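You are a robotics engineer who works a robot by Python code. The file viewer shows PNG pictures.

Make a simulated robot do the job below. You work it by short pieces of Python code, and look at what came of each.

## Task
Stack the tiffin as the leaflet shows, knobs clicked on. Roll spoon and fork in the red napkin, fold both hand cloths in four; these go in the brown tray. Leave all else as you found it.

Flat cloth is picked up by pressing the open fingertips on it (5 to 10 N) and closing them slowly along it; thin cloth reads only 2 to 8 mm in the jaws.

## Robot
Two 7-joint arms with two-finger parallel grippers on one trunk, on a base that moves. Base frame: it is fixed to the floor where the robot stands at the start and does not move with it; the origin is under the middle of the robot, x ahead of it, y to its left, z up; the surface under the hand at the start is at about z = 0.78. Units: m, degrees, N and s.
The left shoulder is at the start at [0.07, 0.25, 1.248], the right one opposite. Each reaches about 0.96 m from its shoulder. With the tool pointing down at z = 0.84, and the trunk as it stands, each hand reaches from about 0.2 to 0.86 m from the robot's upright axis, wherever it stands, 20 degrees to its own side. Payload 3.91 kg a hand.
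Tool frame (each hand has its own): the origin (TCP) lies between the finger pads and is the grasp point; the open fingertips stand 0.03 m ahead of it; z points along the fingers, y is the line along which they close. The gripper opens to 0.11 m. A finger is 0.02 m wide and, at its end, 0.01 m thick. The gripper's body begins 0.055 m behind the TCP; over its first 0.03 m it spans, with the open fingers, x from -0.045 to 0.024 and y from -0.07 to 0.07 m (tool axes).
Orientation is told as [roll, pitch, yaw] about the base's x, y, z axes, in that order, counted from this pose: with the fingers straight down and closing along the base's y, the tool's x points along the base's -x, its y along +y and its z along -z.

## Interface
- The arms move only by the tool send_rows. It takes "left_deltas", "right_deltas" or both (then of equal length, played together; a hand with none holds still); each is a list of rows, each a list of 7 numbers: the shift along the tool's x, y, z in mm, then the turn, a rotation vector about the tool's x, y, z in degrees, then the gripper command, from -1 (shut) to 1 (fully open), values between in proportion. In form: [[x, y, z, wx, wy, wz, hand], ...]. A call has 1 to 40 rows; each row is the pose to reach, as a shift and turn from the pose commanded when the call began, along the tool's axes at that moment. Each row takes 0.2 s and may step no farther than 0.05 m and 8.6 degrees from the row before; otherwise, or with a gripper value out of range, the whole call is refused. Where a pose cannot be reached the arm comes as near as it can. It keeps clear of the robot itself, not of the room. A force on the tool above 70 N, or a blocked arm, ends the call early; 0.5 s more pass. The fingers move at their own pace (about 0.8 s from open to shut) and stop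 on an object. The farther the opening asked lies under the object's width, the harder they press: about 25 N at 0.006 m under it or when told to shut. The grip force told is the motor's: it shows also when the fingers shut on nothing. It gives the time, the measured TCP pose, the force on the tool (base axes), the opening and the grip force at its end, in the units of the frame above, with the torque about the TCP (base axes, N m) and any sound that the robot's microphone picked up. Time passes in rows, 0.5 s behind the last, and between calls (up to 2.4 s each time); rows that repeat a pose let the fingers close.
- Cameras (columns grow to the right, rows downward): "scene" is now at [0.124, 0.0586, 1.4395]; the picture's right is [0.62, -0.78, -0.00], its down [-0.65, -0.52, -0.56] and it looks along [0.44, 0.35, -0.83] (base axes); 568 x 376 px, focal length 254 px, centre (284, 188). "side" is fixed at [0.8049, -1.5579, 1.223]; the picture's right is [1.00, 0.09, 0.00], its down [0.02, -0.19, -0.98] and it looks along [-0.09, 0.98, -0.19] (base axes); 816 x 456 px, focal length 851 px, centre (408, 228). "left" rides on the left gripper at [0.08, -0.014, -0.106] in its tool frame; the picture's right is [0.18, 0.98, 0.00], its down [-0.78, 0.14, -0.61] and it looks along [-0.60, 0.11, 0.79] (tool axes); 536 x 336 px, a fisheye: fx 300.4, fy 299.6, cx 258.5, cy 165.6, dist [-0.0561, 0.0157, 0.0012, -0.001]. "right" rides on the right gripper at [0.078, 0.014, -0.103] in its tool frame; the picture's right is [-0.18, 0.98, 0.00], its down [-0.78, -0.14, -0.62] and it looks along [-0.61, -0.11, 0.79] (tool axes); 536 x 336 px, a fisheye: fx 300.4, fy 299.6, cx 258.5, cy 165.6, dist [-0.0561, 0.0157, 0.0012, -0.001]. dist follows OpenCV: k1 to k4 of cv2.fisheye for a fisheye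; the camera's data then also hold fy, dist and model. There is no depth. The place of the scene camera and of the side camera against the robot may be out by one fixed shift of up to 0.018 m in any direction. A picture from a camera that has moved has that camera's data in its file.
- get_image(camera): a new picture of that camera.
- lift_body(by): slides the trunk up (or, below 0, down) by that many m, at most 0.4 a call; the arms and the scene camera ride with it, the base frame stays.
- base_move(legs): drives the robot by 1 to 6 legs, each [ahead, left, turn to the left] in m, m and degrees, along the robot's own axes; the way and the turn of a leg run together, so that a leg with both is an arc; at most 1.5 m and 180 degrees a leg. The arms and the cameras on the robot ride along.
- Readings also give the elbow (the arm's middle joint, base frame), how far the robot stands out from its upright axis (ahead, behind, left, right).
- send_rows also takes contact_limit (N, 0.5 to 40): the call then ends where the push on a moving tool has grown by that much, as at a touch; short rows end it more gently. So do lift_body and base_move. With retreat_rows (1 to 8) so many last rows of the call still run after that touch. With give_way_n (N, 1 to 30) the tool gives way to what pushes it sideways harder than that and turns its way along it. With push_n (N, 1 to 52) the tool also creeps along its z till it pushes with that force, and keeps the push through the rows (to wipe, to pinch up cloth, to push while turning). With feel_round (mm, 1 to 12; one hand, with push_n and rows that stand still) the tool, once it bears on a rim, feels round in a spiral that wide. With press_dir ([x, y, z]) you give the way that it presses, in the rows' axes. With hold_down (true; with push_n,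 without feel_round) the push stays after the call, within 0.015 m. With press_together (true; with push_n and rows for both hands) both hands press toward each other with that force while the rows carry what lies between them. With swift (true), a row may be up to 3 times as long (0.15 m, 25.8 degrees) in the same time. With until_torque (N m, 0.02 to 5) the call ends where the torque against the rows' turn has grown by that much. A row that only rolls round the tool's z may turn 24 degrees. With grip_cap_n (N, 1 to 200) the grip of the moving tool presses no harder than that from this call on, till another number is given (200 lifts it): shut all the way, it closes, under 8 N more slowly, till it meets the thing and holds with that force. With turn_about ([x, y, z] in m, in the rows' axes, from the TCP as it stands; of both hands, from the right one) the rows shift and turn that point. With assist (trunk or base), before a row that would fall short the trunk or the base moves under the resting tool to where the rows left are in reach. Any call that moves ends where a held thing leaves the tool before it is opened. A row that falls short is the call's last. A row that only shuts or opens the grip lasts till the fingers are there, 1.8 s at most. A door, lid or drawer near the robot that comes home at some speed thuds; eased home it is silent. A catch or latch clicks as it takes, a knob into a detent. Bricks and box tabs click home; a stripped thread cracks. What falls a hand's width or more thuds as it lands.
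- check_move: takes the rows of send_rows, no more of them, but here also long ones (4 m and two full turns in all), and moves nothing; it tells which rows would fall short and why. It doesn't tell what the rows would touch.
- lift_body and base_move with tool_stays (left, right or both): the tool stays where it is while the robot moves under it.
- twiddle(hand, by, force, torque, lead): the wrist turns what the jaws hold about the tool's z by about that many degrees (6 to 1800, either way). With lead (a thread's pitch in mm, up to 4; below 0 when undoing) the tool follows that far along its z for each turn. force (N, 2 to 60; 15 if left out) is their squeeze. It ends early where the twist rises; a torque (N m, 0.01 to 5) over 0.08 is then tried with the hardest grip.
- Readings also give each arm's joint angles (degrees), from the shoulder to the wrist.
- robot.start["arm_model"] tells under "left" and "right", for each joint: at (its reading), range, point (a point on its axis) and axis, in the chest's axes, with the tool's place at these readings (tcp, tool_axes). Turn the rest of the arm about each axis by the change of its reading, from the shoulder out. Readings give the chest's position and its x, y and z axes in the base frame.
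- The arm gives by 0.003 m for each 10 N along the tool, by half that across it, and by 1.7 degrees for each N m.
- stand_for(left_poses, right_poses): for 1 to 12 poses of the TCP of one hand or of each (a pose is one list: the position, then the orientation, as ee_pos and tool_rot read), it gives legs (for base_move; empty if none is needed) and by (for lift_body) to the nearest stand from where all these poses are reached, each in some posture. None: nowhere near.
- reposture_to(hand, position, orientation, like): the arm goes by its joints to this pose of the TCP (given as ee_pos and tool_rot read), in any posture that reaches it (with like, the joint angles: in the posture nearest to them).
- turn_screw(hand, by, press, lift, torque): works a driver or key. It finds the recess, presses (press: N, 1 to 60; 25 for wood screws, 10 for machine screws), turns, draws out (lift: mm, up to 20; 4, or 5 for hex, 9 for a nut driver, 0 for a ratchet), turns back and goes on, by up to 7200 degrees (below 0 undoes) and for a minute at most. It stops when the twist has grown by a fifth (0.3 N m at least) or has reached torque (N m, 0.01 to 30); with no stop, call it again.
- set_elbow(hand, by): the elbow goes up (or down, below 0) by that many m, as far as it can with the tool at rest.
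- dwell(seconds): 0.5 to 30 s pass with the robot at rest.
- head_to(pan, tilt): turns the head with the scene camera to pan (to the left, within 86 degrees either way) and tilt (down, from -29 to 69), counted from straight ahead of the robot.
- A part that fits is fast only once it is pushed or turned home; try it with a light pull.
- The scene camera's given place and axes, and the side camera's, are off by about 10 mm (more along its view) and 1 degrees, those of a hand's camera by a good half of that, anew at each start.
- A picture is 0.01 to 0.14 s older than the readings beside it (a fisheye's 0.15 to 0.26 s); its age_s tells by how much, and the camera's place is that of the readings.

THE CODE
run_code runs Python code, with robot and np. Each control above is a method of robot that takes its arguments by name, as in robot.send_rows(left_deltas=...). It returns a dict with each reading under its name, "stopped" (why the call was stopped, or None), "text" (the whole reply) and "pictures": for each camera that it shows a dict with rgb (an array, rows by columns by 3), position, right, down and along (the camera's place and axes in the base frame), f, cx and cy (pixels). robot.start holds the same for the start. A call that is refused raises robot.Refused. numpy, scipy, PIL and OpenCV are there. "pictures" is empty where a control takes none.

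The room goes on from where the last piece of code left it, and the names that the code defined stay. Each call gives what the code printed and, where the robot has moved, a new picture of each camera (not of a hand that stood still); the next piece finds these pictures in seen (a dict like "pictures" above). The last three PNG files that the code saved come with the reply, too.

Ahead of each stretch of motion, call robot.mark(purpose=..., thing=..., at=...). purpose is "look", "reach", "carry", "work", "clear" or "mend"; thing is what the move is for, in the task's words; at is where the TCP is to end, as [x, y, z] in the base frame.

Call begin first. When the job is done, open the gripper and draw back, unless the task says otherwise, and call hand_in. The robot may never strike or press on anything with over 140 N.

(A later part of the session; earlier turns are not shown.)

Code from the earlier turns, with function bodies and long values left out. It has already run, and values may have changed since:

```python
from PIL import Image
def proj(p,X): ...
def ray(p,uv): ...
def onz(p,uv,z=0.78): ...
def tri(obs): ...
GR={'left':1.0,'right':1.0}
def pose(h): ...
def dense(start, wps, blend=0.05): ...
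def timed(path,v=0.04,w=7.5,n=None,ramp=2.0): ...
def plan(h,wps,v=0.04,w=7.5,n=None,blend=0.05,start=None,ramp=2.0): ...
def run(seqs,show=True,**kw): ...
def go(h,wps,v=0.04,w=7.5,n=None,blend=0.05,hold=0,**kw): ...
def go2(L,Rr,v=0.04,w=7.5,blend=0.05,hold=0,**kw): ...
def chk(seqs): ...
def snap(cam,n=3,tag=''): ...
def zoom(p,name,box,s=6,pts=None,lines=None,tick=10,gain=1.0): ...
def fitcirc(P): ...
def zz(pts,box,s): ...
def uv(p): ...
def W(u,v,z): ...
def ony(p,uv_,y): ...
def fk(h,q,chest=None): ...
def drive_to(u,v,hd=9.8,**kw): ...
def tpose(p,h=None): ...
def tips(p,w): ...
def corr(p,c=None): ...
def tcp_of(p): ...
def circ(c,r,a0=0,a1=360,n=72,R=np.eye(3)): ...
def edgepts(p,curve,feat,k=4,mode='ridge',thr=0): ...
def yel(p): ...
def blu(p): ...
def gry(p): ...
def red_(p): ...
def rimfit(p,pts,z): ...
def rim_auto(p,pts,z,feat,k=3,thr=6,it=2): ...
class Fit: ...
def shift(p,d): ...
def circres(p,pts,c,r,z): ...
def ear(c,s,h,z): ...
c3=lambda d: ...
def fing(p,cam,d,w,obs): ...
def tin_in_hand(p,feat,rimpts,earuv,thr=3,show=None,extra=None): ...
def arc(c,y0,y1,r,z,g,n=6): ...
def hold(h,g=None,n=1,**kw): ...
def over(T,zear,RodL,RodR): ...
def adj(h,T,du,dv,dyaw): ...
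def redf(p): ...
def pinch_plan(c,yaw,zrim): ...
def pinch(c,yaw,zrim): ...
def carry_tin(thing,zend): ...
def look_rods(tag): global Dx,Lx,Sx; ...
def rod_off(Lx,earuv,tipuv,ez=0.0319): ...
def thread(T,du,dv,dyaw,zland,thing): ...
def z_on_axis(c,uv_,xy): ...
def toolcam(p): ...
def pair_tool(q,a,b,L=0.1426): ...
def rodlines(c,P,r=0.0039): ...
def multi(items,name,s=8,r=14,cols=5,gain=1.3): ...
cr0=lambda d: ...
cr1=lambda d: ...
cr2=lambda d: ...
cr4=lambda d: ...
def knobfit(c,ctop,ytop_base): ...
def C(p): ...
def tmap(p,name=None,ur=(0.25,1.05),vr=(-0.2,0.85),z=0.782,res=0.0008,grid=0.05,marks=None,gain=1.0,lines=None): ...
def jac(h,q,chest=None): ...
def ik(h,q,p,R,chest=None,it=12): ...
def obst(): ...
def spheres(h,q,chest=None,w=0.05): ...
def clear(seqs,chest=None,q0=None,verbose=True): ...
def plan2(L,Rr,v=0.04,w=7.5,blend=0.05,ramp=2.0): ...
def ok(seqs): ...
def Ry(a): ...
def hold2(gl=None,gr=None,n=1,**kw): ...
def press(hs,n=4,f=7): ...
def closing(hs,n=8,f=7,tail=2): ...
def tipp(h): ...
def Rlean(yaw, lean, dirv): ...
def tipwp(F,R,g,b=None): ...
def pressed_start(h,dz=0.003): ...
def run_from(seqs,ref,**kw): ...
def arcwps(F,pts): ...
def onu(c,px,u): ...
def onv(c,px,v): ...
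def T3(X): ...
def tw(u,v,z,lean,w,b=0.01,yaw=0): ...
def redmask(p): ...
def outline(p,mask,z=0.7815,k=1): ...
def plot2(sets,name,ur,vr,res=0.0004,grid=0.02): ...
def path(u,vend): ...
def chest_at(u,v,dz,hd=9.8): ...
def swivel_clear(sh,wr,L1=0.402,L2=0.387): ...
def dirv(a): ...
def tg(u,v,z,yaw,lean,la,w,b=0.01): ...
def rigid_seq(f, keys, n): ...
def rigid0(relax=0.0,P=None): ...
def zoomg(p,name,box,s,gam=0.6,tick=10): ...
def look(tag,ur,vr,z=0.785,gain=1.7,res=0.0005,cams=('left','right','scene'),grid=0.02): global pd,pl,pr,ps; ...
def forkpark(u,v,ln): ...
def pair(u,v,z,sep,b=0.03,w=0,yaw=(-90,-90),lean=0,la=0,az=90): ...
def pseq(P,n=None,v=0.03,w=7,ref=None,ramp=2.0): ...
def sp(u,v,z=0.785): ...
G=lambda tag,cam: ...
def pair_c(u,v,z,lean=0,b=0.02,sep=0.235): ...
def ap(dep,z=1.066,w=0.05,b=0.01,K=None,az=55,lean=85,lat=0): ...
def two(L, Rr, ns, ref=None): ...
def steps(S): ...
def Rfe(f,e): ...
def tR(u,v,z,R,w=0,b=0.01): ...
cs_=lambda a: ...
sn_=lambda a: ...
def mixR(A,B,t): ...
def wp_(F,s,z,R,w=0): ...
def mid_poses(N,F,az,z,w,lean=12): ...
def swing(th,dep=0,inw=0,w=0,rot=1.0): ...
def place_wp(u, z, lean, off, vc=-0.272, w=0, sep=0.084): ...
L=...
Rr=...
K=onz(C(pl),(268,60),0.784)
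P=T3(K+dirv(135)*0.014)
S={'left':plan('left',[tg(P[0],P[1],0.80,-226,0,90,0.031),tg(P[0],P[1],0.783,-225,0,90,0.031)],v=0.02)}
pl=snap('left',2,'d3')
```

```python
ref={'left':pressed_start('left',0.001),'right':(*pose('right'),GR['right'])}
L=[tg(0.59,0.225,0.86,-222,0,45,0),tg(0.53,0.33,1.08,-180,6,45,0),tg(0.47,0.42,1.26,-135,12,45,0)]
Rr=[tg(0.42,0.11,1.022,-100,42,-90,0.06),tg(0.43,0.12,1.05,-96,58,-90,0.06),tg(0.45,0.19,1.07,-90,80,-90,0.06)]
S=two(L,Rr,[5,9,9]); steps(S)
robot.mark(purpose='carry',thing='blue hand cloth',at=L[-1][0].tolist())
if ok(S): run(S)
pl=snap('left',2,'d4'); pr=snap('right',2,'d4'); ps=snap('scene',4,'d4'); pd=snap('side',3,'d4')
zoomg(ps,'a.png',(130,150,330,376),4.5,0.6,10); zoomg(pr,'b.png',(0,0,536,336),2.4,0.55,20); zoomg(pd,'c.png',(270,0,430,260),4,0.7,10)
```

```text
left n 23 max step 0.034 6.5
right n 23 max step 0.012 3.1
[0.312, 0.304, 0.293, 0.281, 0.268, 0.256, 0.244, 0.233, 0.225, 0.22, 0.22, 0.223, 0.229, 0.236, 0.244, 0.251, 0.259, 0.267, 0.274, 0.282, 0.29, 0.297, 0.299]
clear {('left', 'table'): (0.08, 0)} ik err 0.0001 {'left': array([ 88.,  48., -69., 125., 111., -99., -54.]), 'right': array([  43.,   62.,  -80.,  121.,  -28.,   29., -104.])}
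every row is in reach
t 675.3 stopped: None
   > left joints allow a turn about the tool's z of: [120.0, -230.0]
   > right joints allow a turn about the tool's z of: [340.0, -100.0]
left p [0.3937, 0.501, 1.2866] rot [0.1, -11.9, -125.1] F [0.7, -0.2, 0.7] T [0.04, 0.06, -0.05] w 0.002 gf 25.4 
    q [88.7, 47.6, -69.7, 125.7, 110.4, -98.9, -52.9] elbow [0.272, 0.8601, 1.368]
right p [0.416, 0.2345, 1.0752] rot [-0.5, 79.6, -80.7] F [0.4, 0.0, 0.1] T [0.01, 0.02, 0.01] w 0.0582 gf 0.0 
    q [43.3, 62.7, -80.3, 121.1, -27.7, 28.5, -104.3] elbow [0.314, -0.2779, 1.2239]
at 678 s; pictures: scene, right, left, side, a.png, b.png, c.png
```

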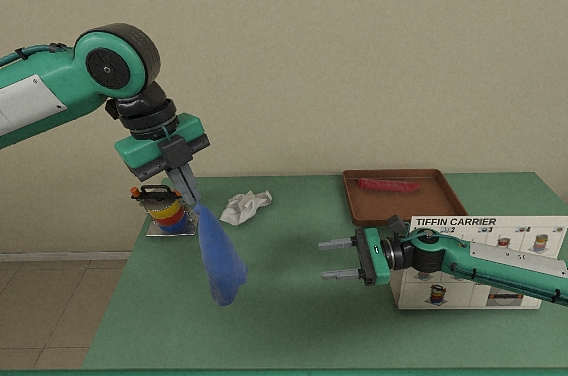

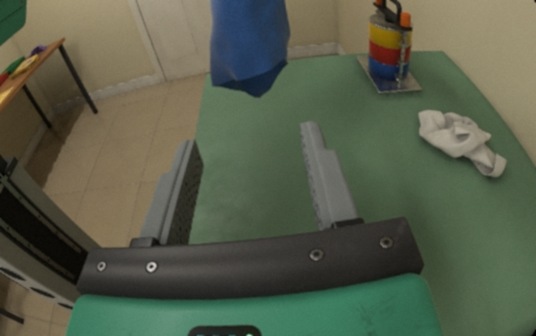

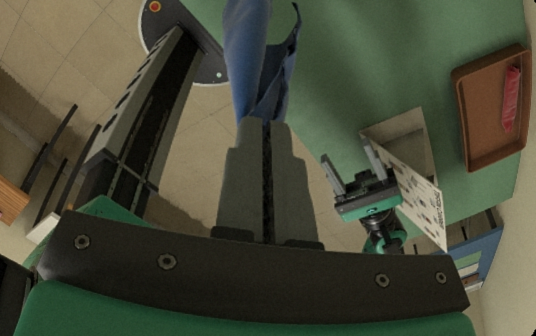

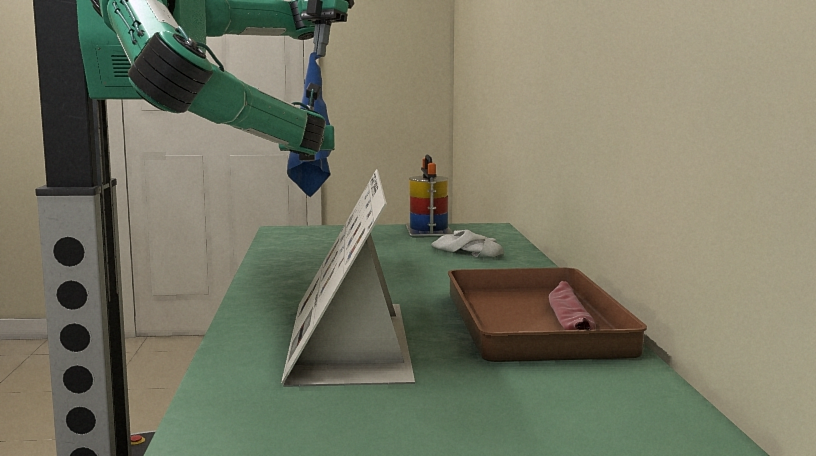

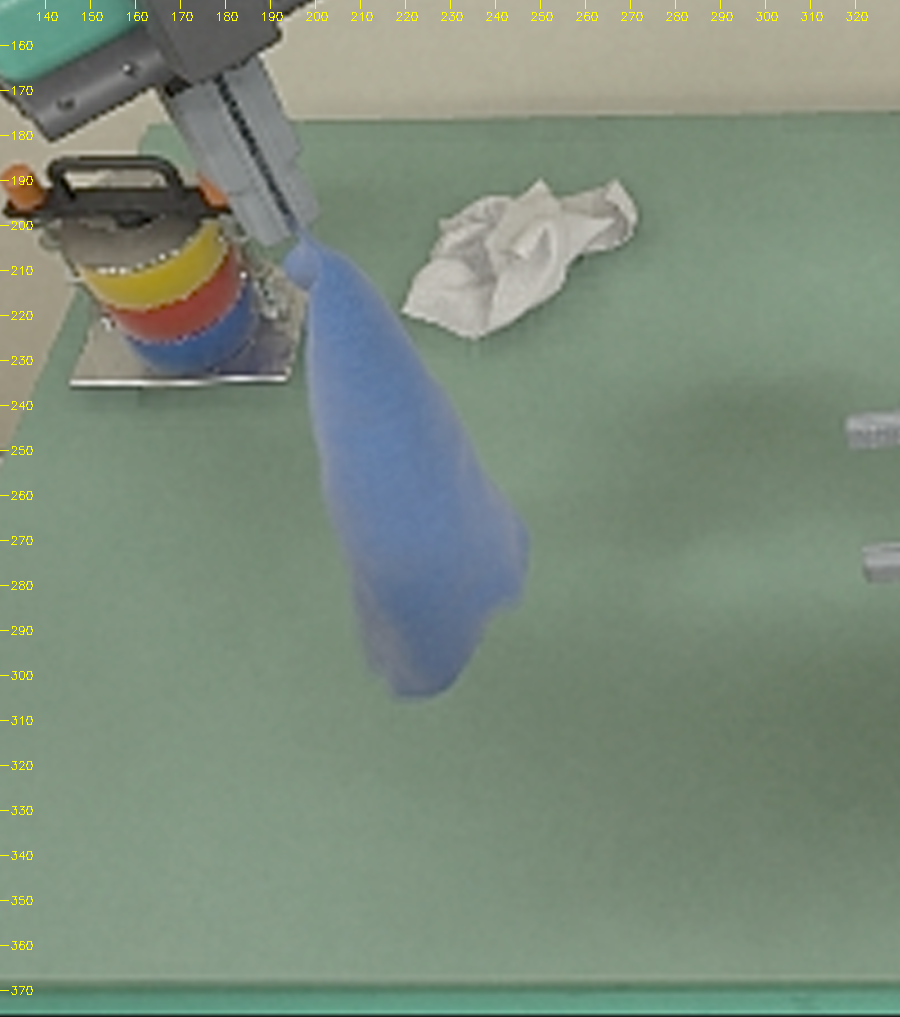

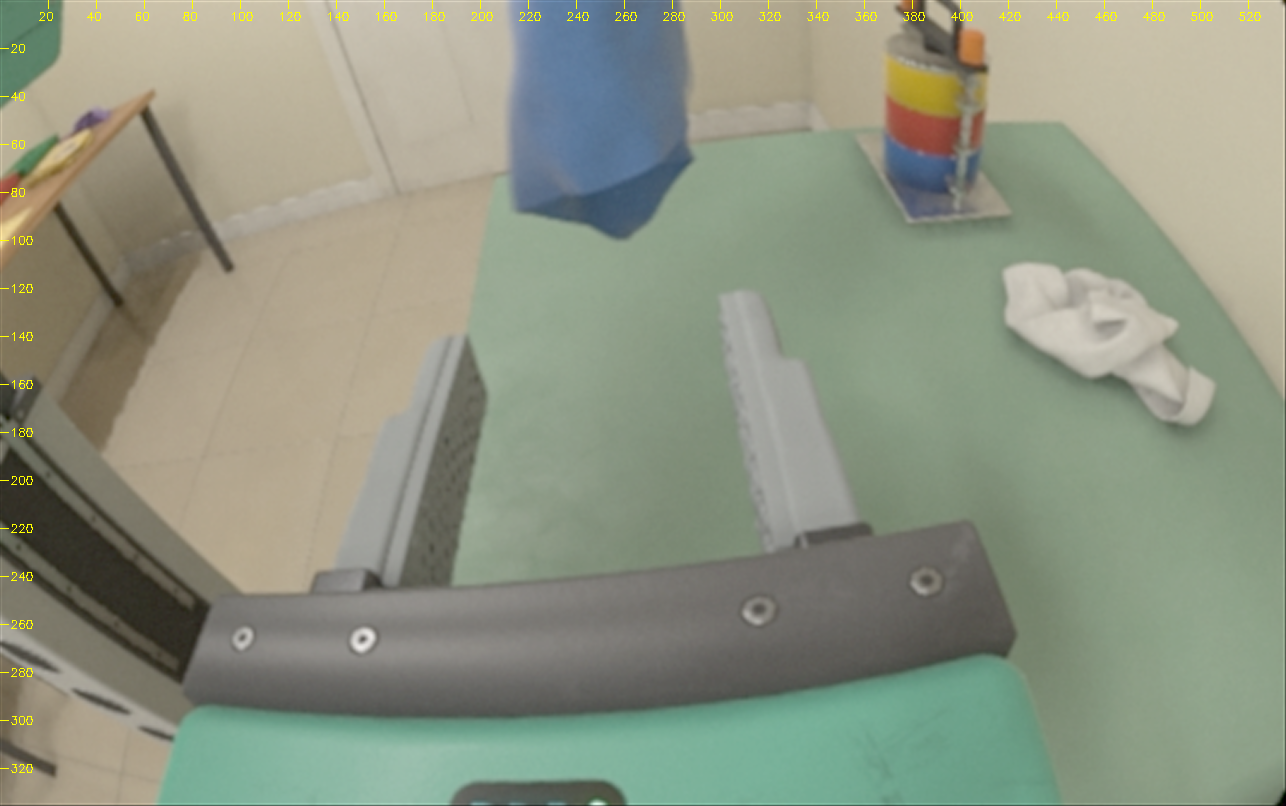

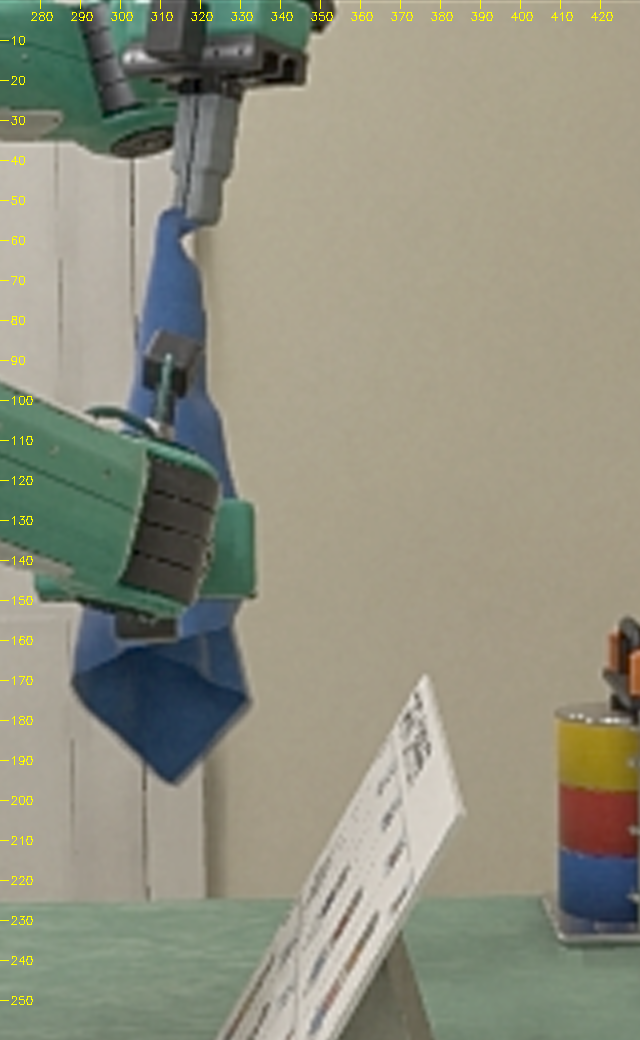

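```python
pl=snap('left',4,'d4'); pr=snap('right',4,'d4'); ps=snap('scene',8,'d4'); pd=snap('side',5,'d4')
zoomg(pl,'a.png',(200,0,330,130),7,0.5,10); zoomg(pr,'b.png',(195,0,310,110),8,0.55,10); zoomg(ps,'c.png',(190,230,265,315),11,0.6,5)
```

```text
at 681 s; pictures: a.png, b.png, c.png
```

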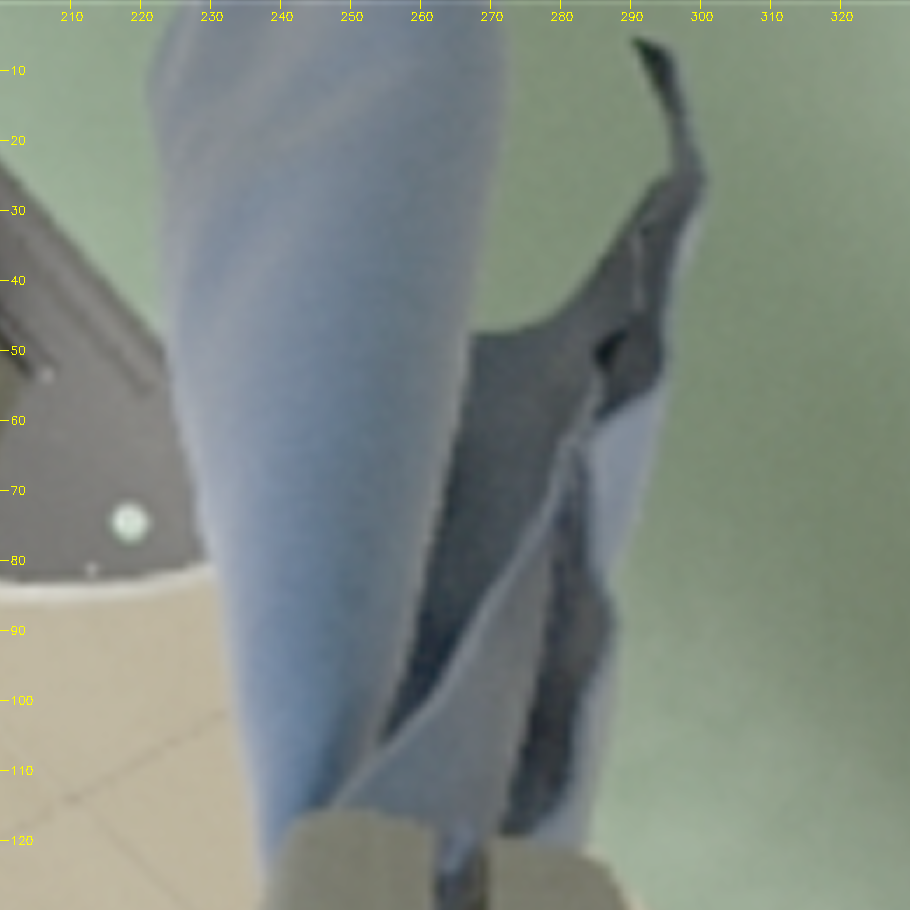

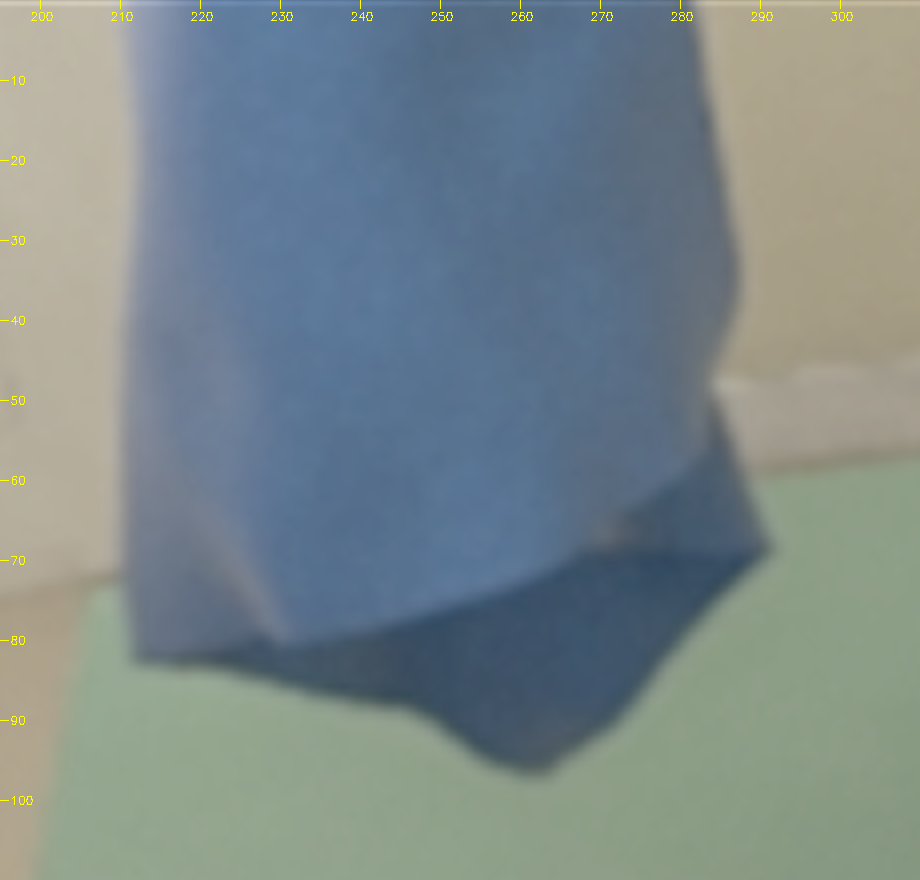

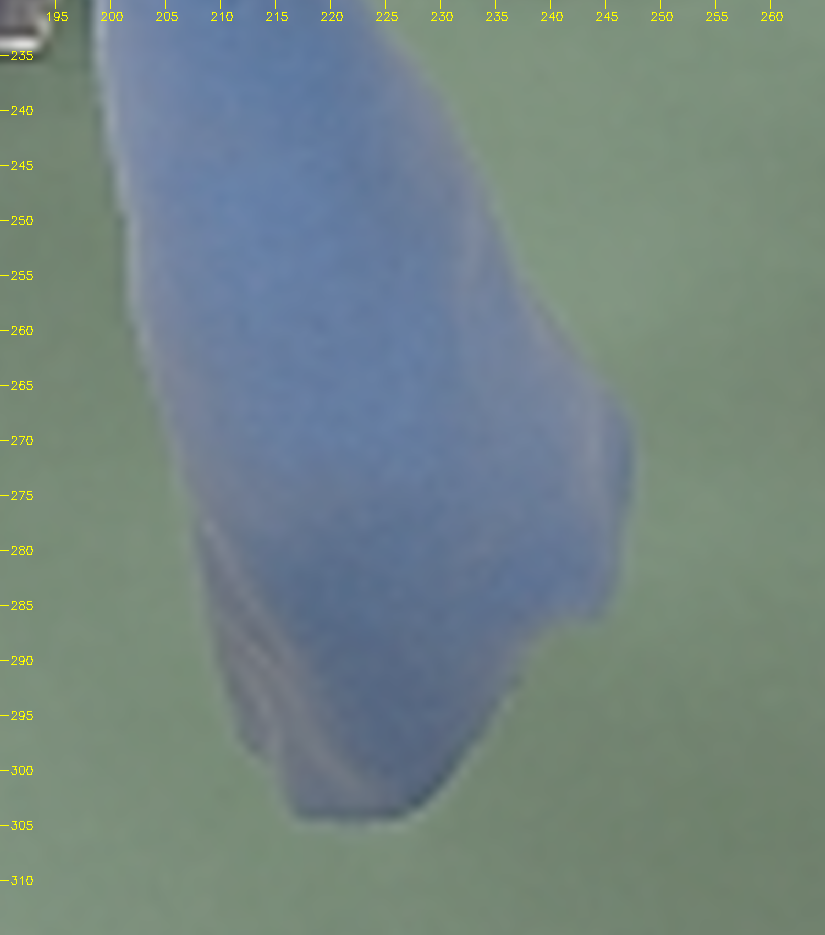

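```python
pl=snap('left',2,'d5'); pr=snap('right',2,'d5'); ps=snap('scene',4,'d5'); pd=snap('side',3,'d5')
Fp=tipp('left')
def atdist(c,px,D,Fp):
    d=ray(c,px); o=np.asarray(c['position']); b=(o-Fp)@d; t=-b+np.sqrt(b*b-((o-Fp)@(o-Fp)-D*D)); return o+t*d
for px in [(290.5,5.5),(300,25),(287,50),(287,88)]:
  for D in (0.2,0.22,0.24,0.26):
    X=atdist(C(pl),px,D,Fp); print(px,D,T3(X),'scene',np.round(proj(C(ps),X)),'right',np.round(proj(C(pr),X)),'side',np.round(proj(C(pd),X)))
print(T3(Fp),np.round(proj(C(pd),Fp)),np.round(proj(C(ps),Fp)))
zoomg(pl,'a.png',(200,0,330,130),7,0.5,10); zoomg(pr,'b.png',(195,0,310,110),8,0.55,10); zoomg(pd,'c.png',(275,40,350,205),6.5,0.6,10)
```

```text
(290.5, 5.5) 0.2 [0.4888 0.4101 1.0586] scene [224. 247.] right [281.  18.] side [329. 141.]
(290.5, 5.5) 0.22 [0.4862 0.404  1.0387] scene [227. 252.] right [281.  35.] side [328. 149.]
(290.5, 5.5) 0.24 [0.4835 0.3979 1.0189] scene [231. 257.] right [282.  51.] side [327. 158.]
(290.5, 5.5) 0.26 [0.4809 0.3918 0.9993] scene [235. 262.] right [282.  67.] side [326. 166.]
(300, 25) 0.2 [0.4856 0.3857 1.0613] scene [234. 248.] right [280.  23.] side [327. 140.]
(300, 25) 0.22 [0.4828 0.3782 1.0421] scene [238. 253.] right [280.  41.] side [326. 149.]
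(300, 25) 0.24 [0.48   0.3708 1.0231] scene [242. 258.] right [281.  58.] side [325. 157.]
(300, 25) 0.26 [0.4773 0.3634 1.0041] scene [246. 262.] right [281.  76.] side [324. 165.]
(287, 50) 0.2 [0.4577 0.3677 1.0652] scene [240. 258.] right [255.  30.] side [315. 140.]
(287, 50) 0.22 [0.4534 0.3594 1.047 ] scene [245. 263.] right [254.  48.] side [314. 148.]
(287, 50) 0.24 [0.449  0.3511 1.0289] scene [249. 269.] right [253.  66.] side [312. 156.]
(287, 50) 0.26 [0.4447 0.3429 1.0108] scene [253. 274.] right [253.  85.] side [310. 164.]
(287, 88) 0.2 [0.4355 0.3325 1.0817] scene [254. 263.] right [229.  32.] side [305. 134.]
(287, 88) 0.22 [0.4301 0.3224 1.0651] scene [260. 269.] right [227.  53.] side [303. 141.]
(287, 88) 0.24 [0.4246 0.3124 1.0485] scene [265. 275.] right [225.  73.] side [300. 149.]
(287, 88) 0.26 [0.4191 0.3024 1.032 ] scene [270. 281.] right [223.  94.] side [298. 156.]
[0.4689 0.4223 1.2572] [319.  57.] [194. 198.]
at 681 s; pictures: a.png, b.png, c.png
```

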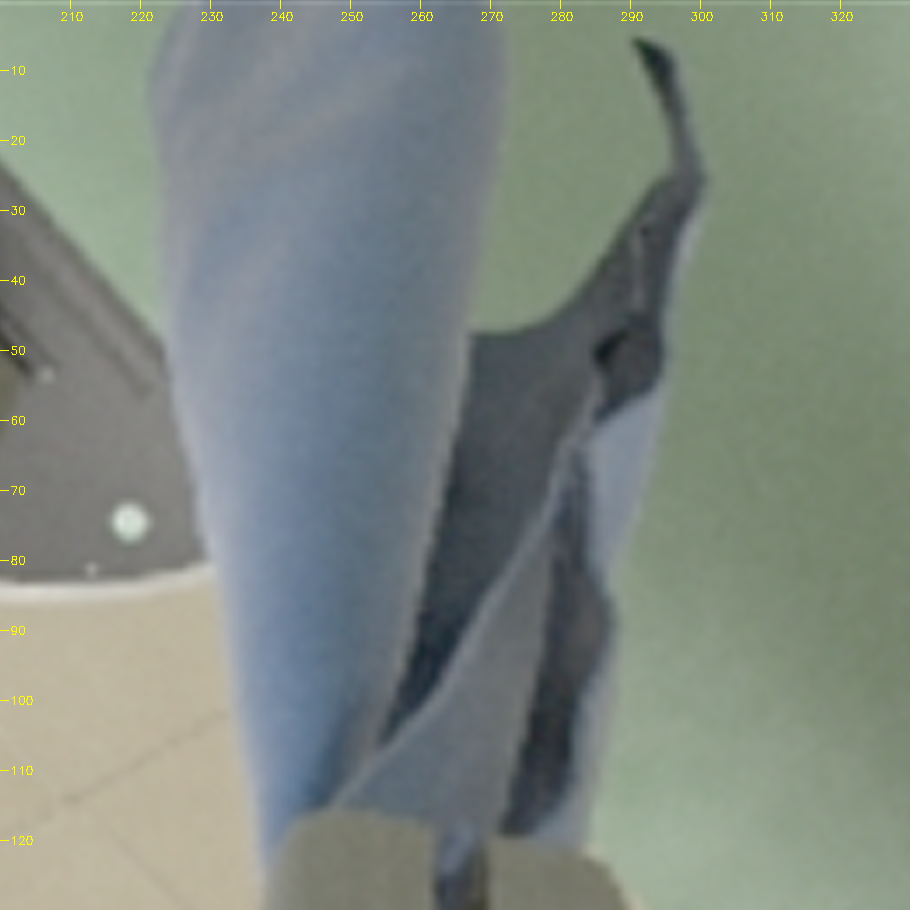

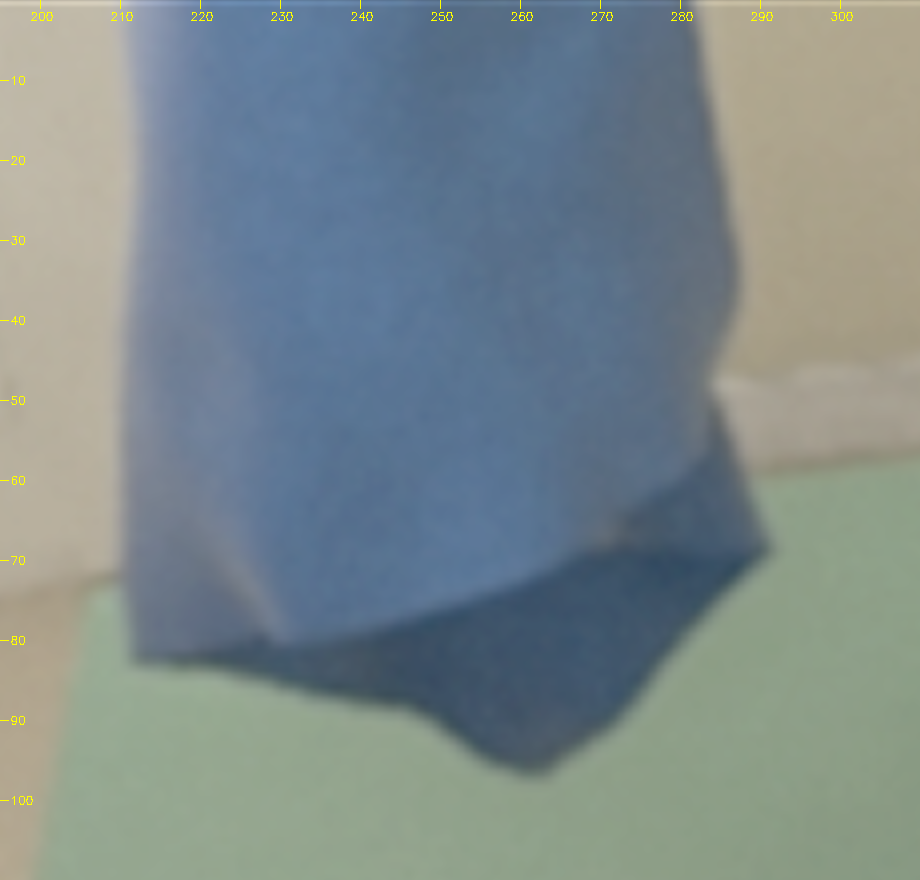

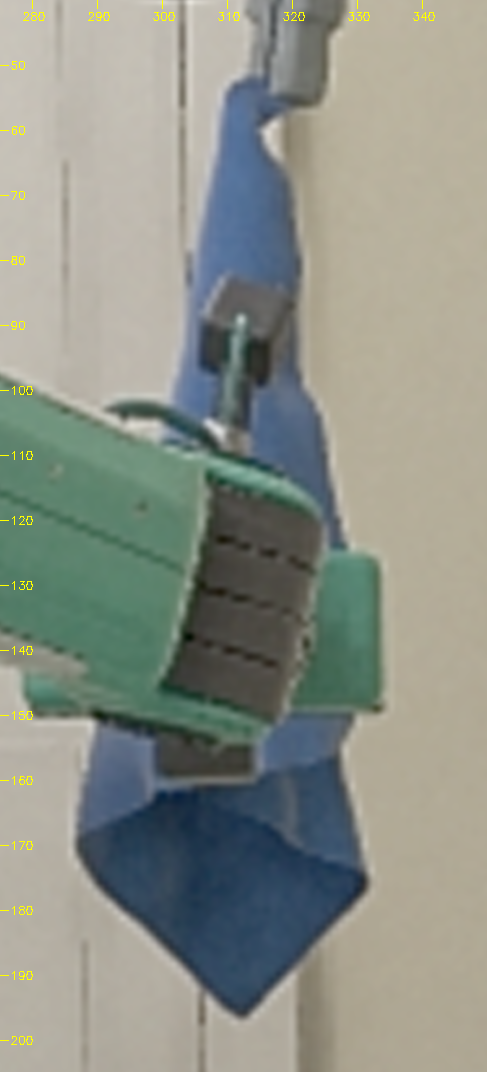

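```python
am=robot.start['arm_model']['left']
try: print([j['range'] for j in am['joints']])
except Exception as e: print(am)
for yaw,lean in [(-270,60),(-285,55),(-300,50),(-300,35),(-270,35)]:
    L=[tg(0.47,0.42,1.26,(yaw-135)/2,lean*0.3,(yaw-135)/2,0),tg(0.46,0.42,1.26,yaw,lean,yaw,0)]
    S=two(L,None,[12,12]); print(yaw,lean); steps(S); ok(S)
```

```text
{'at': [-30.9, 53.2, 30.35, 144.35, 66.26, -111.48, 30.62], 'range': [[-66.0, 170.0], [-23.0, 147.0], [-147.0, 147.0], [2.0, 144.0], [-164.0, 164.0], [-115.0, 115.0], [-172.0, 172.0]], 'point': [[0.067, 0.1724, 0.0008], [0.067, 0.248, 0.0009], [0.0302, 0.3441, -0.0607], [-0.0366, 0.5746, -0.2064], [0.0702, 0.5327, -0.1709], [0.2719, 0.4132, -0.0796], [0.2717, 0.4133, -0.1346]], 'axis': [[0.0, -1.0, -0.0016], [0.8593, 0.0008, -0.5115], [0.3064, -0.8015, 0.5135], [0.0807, -0.5156, -0.853], [-0.8018, 0.4748, -0.3629], [-0.5095, -0.8605, -0.0001], [0.003, -0.0019, 1.0]], 'slides': [False, False, False, False, False, False, False], 'tcp': [0.2713, 0.4136, -0.2696], 'tool_axes': [[-1.0, 0.0003, 0.003], [0.0003, 1.0, 0.0019], [-0.003, 0.0019, -1.0]]}
-270 60
left n 24 max step 0.003 8.6
clear {} ik err 0.1341 {'left': array([  68.,   61.,  -58.,  144.,   86.,  -51., -167.])}
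left hand would fall short: row 17, 18, 20, 21, 22, 23, 24 (row 17: joint 4 at its end (1 is at the shoulder); short by 0.004 m and 7.0 degrees; another posture of the arm reaches the last pose; with assist the robot looks for a place from which the rows are in reach)
-285 55
left n 24 max step 0.003 9.2
clear {} ik err 0.1823 {'left': array([  66.,   55.,  -45.,  144.,   99.,  -76., -170.])}
left hand would fall short: row 19, 20, 21, 22, 23, 24 (row 19: joint 7 at its end (1 is at the shoulder); short by 0.001 m and 5.0 degrees; another posture of the arm reaches the last pose; with assist the robot looks for a place from which the rows are in reach)
-300 50
left n 24 max step 0.003 9.8
clear {} ik err 0.2316 {'left': array([  71.,   50.,  -48.,  144.,  107.,  -85., -170.])}
left hand would fall short: row 18, 19, 20, 21, 22, 23, 24 (row 18: joint 6, 7 at its end (1 is at the shoulder); short by 0.002 m and 4.0 degrees; another posture of the arm reaches the last pose; with assist the robot looks for a place from which the rows are in reach)
-300 35
left n 24 max step 0.002 9.2
clear {} ik err 0.2103 {'left': array([  76.,   46.,  -49.,  144.,  108.,  -93., -168.])}
left hand would fall short: row 19, 20, 21, 22, 23, 24 (row 19: joint 6, 7 at its end (1 is at the shoulder); short by 0.003 m and 9.0 degrees; another posture of the arm reaches the last pose; with assist the robot looks for a place from which the rows are in reach)
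-270 35
left n 24 max step 0.002 7.3
clear {} ik err 0.0814 {'left': array([  61.,   47.,  -33.,  142.,  101.,  -96., -170.])}
left hand would fall short: row 21, 22, 23, 24 (row 21: joint 7 at its end (1 is at the shoulder); short by 0.001 m and 3.0 degrees; another posture of the arm reaches the last pose; with assist the robot looks for a place from which the rows are in reach)
at 681 s; pictures: scene, side
```

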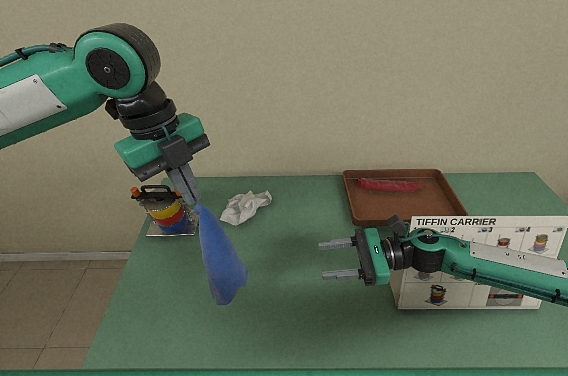

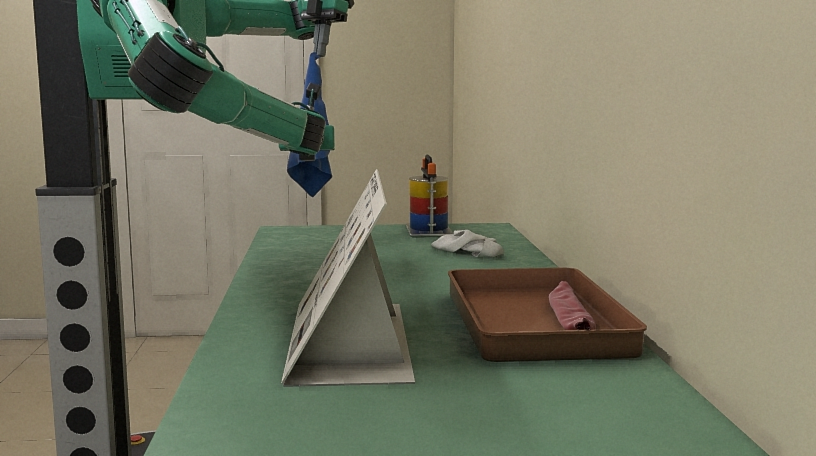

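```python
def crop(p,box,s,gam=0.6):
    im=(255*(p['rgb']/255.)**gam).astype(np.uint8)[box[1]:box[3],box[0]:box[2]]
    return np.array(Image.fromarray(im).resize((int(im.shape[1]*s),int(im.shape[0]*s)),Image.BICUBIC))
Image.fromarray(np.hstack([crop(G(t,'scene'),(140,150,330,376),2.2) for t in('c4','c6','c8')])).save('a.png')
Image.fromarray(np.hstack([crop(G(t,'side'),(260,0,380,220),3.2) for t in('c4','c6','c8')])).save('b.png')
Image.fromarray(np.hstack([crop(G(t,'left'),(150,0,380,200),2) for t in('c4','c6','c8')])).save('c.png')
```

```text
Traceback (most recent call last):
  File "code237", line 6, in <module>
    Image.fromarray(np.hstack([crop(G(t,'left'),(150,0,380,200),2) for t in('c4','c6','c8')])).save('c.png')
                                    ~^^^^^^^^^^
  File "code163", line 2, in <lambda>
    G=lambda tag,cam:[p for p in LOG if p['tag']==tag and p['cam']==cam][-1]
                     ~~~~~~~~~~~~~~~~~~~~~~~~~~~~~~~~~~~~~~~~~~~~~~~~~~~^^^^
IndexError: list index out of range
at 681 s; pictures: a.png, b.png
```

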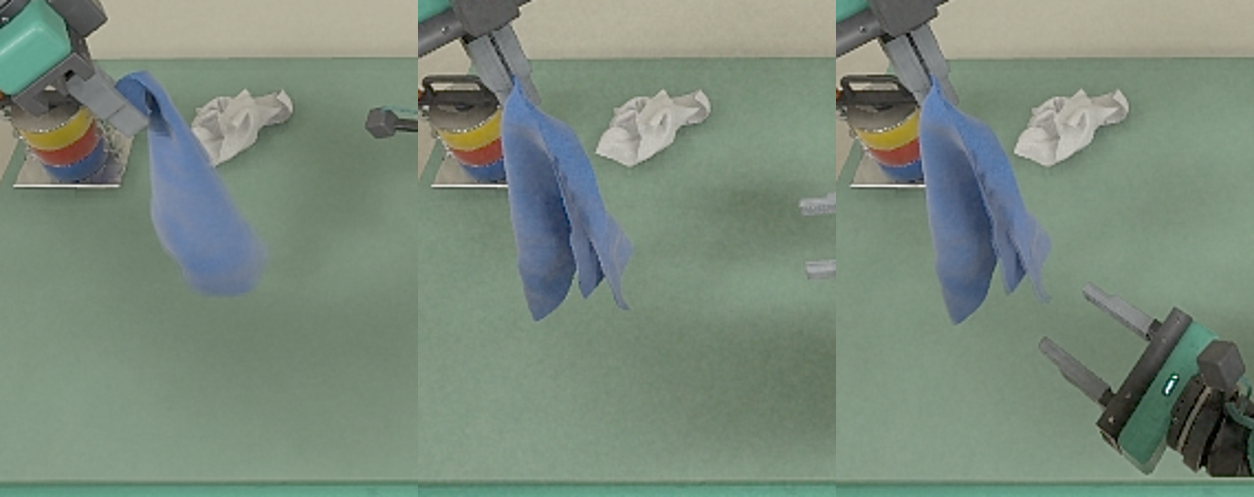

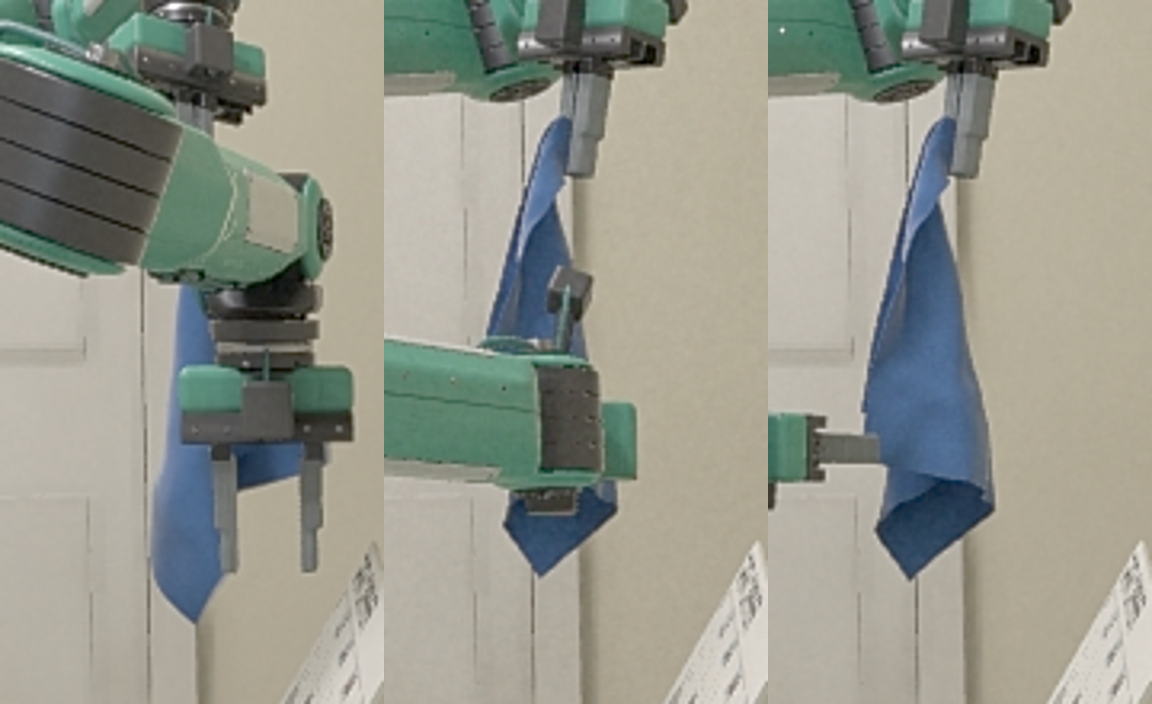

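```python
L=[tg(0.47,0.40,1.26,-190,10,-10,0),tg(0.47,0.385,1.26,-243,8,-63,0)]
Rr=[tg(0.49,0.22,1.06,-68,82,-68,0.055),tg(0.525,0.29,1.04,-45,85,-45,0.05)]
S=two(L,Rr,[9,9]); steps(S)
robot.mark(purpose='reach',thing='blue hand cloth second corner',at=Rr[-1][0].tolist())
if ok(S):
    run(S)
    pl=snap('left',2,'d6'); pr=snap('right',2,'d6'); ps=snap('scene',4,'d6'); pd=snap('side',3,'d6')
    zoomg(ps,'a.png',(170,170,330,340),6,0.6,10); zoomg(pr,'b.png',(130,0,400,200),4.5,0.55,10); zoomg(pl,'c.png',(180,0,350,140),6.5,0.5,10)
```

```text
left n 18 max step 0.004 7.2
right n 18 max step 0.013 3.0
[0.298, 0.296, 0.292, 0.289, 0.285, 0.281, 0.277, 0.273, 0.27, 0.266, 0.262, 0.259, 0.255, 0.252, 0.25, 0.247, 0.246, 0.246]
clear {('right', 'leaflet'): (0.05, 11, 12)} ik err 0.0002 {'left': array([  87.,   32.,  -68.,  123.,  104., -115., -148.]), 'right': array([  58.,   24.,  -86.,   73.,  -29.,   83., -106.])}
every row is in reach
t 685.3 stopped: None
   > left joints allow a turn about the tool's z of: [20.0, -360.0]
   > right joints allow a turn about the tool's z of: [310.0, -80.0]
left p [0.4, 0.456, 1.2902] rot [0.0, -7.9, 126.9] F [0.8, -0.2, 0.7] T [0.01, 0.09, 0.04] w 0.002 gf 25.2 
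    q [100.4, 34.0, -81.9, 123.4, 108.6, -103.7, -150.9] elbow [0.337, 0.794, 1.4321]
right p [0.4921, 0.3588, 1.0425] rot [-0.3, 85.2, -35.5] F [0.5, -0.1, 0.2] T [0.02, 0.02, -0.01] w 0.0492 gf 0.1 
    q [58.1, 24.3, -85.3, 73.6, -28.9, 82.6, -105.8] elbow [0.4569, -0.0519, 1.1718]
at 685 s; pictures: scene, right, left, side, a.png, b.png, c.png
```

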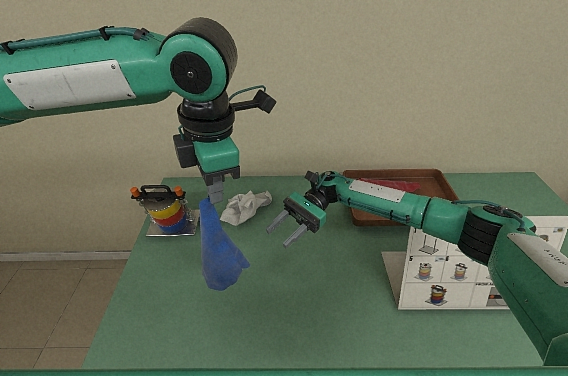

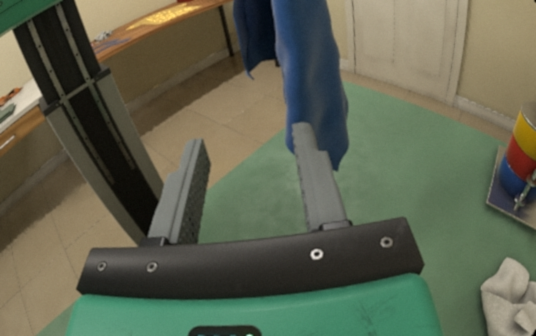

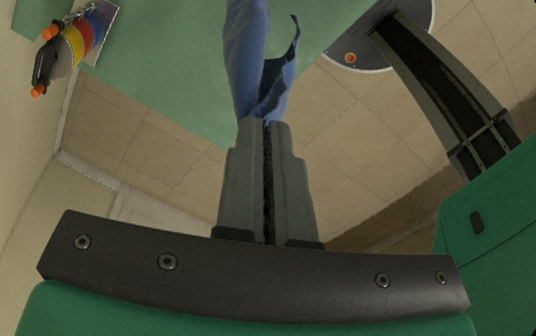

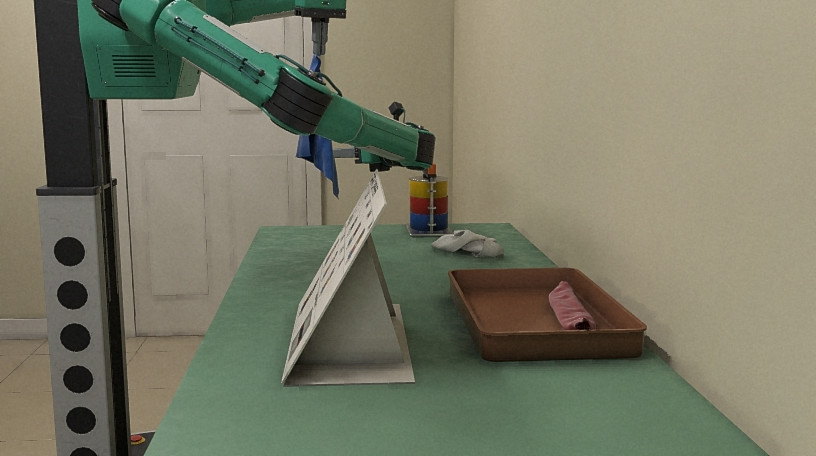

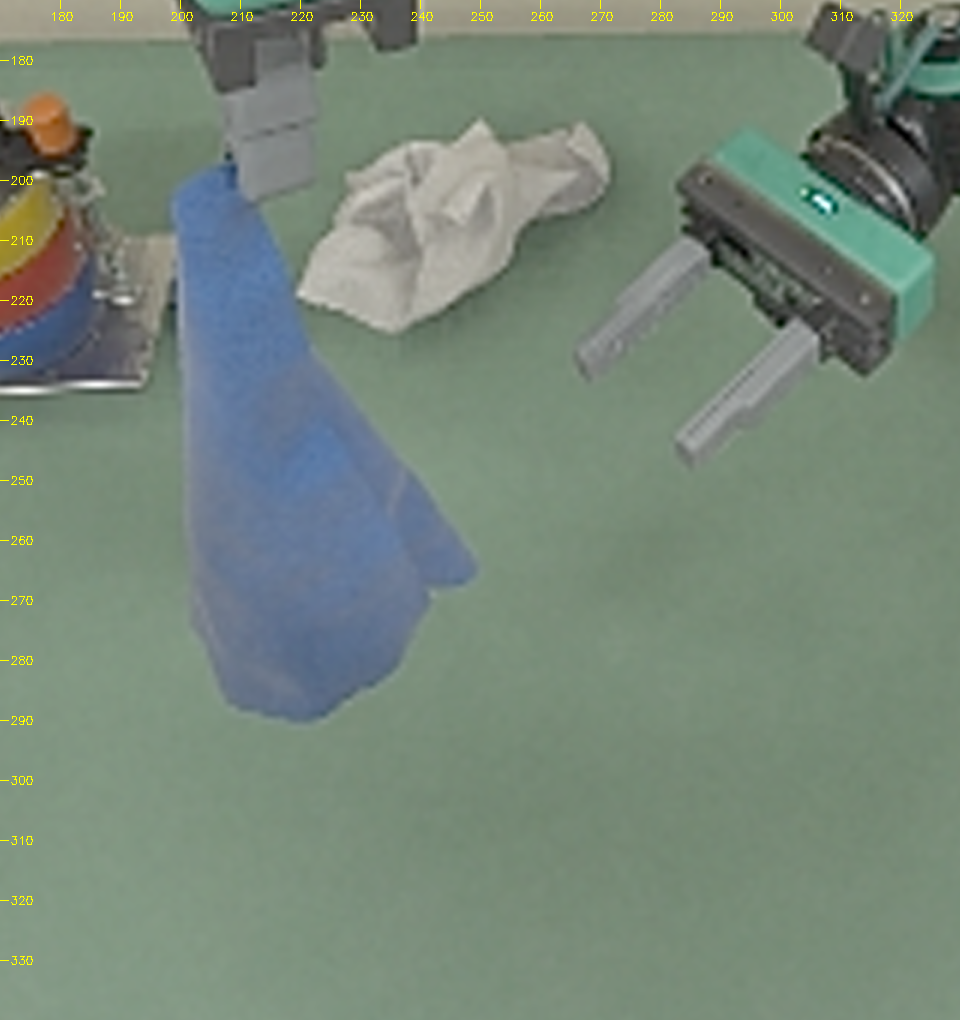

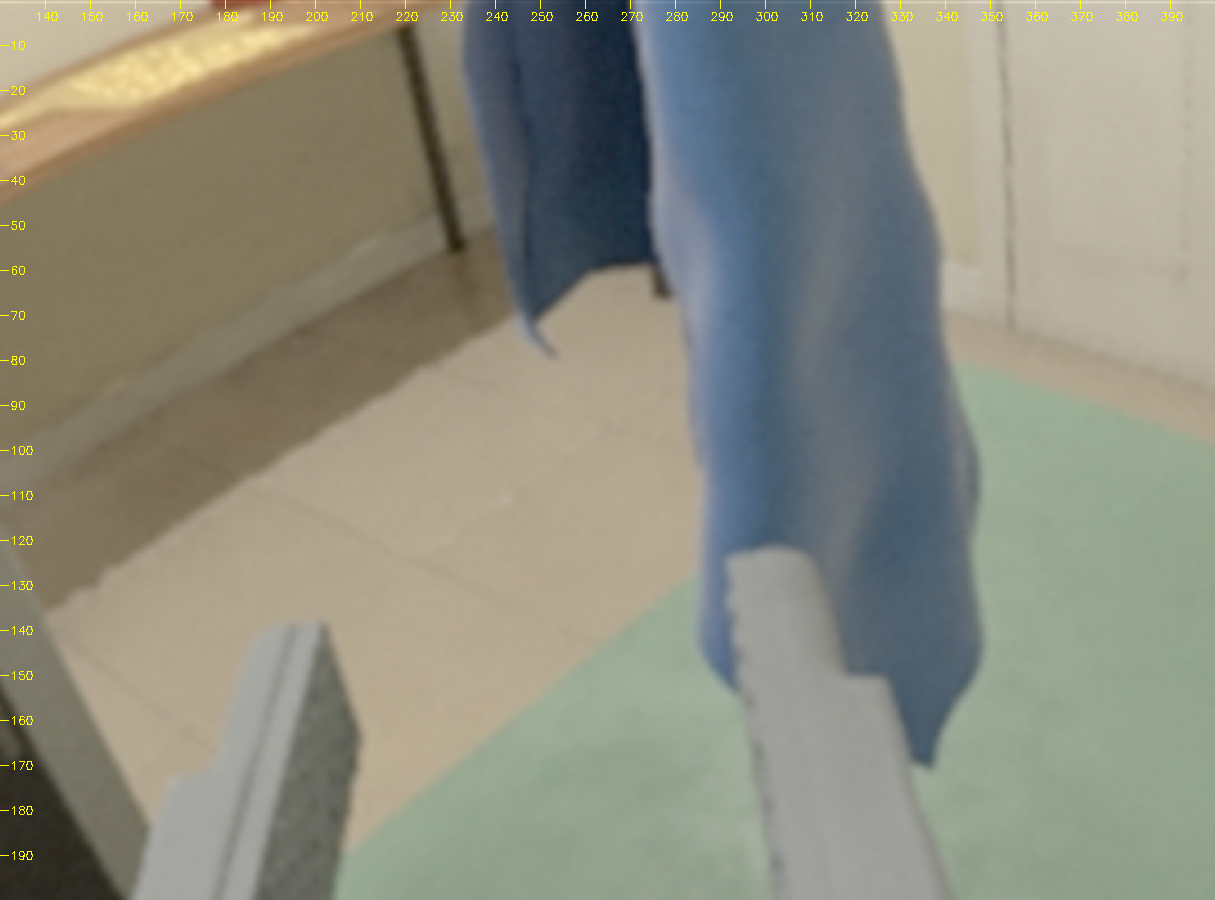

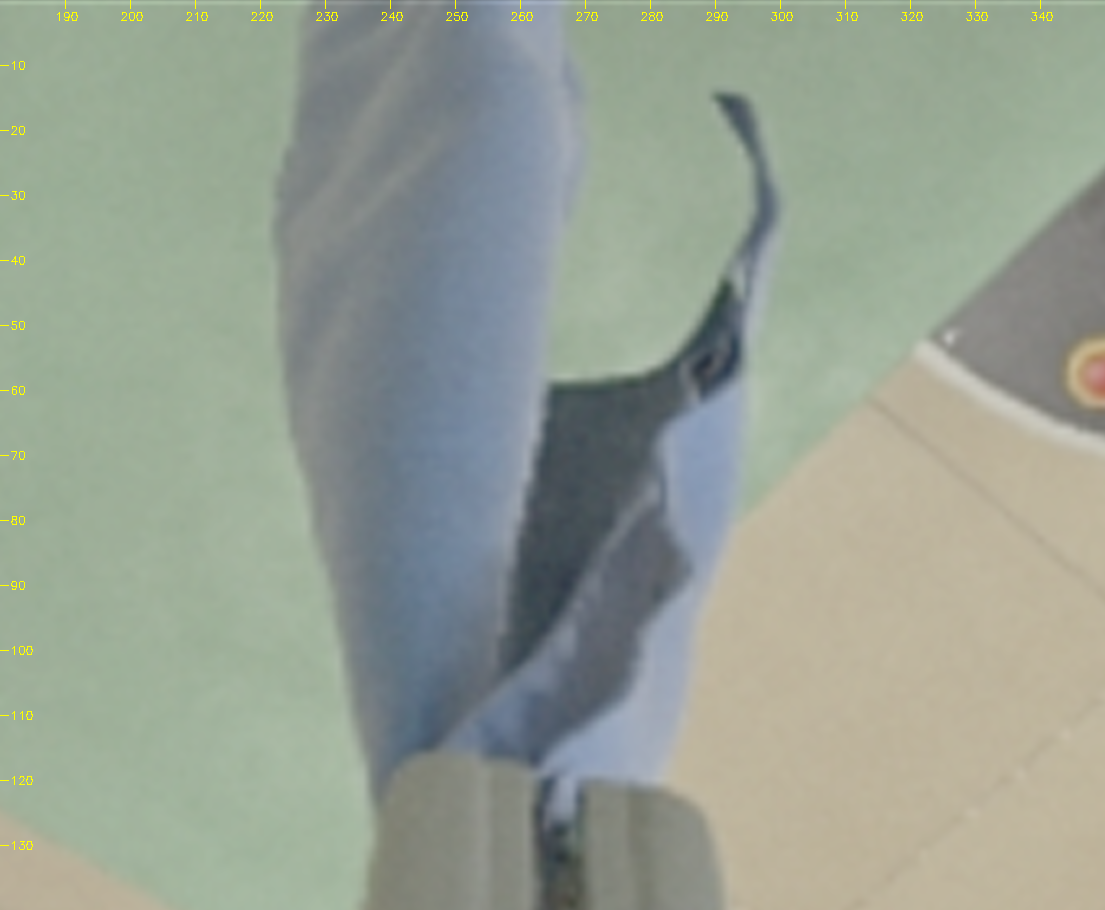

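```python
pl=snap('left',3,'d7'); pr=snap('right',3,'d7'); ps=snap('scene',4,'d7'); pd=snap('side',3,'d7')
zoomg(pr,'a.png',(200,0,330,110),8,0.55,10); zoomg(pl,'b.png',(240,0,320,70),11,0.5,5); zoomg(ps,'c.png',(200,220,270,300),11,0.6,5)
X,e=tri([(C(pl),(289.5,14.5)),(C(pr),(253.5,79))]); print(T3(X),e,np.linalg.norm(X-tipp('left')),proj(C(ps),X),proj(C(pd),X))
```

```text
[0.4432 0.3725 1.0238] [array([-0.2,  0. ]), array([-0.3,  0.1])] 0.2385503914650228 [239.7385 272.5962] [309.7888 156.8952]
at 685 s; pictures: a.png, b.png, c.png
```

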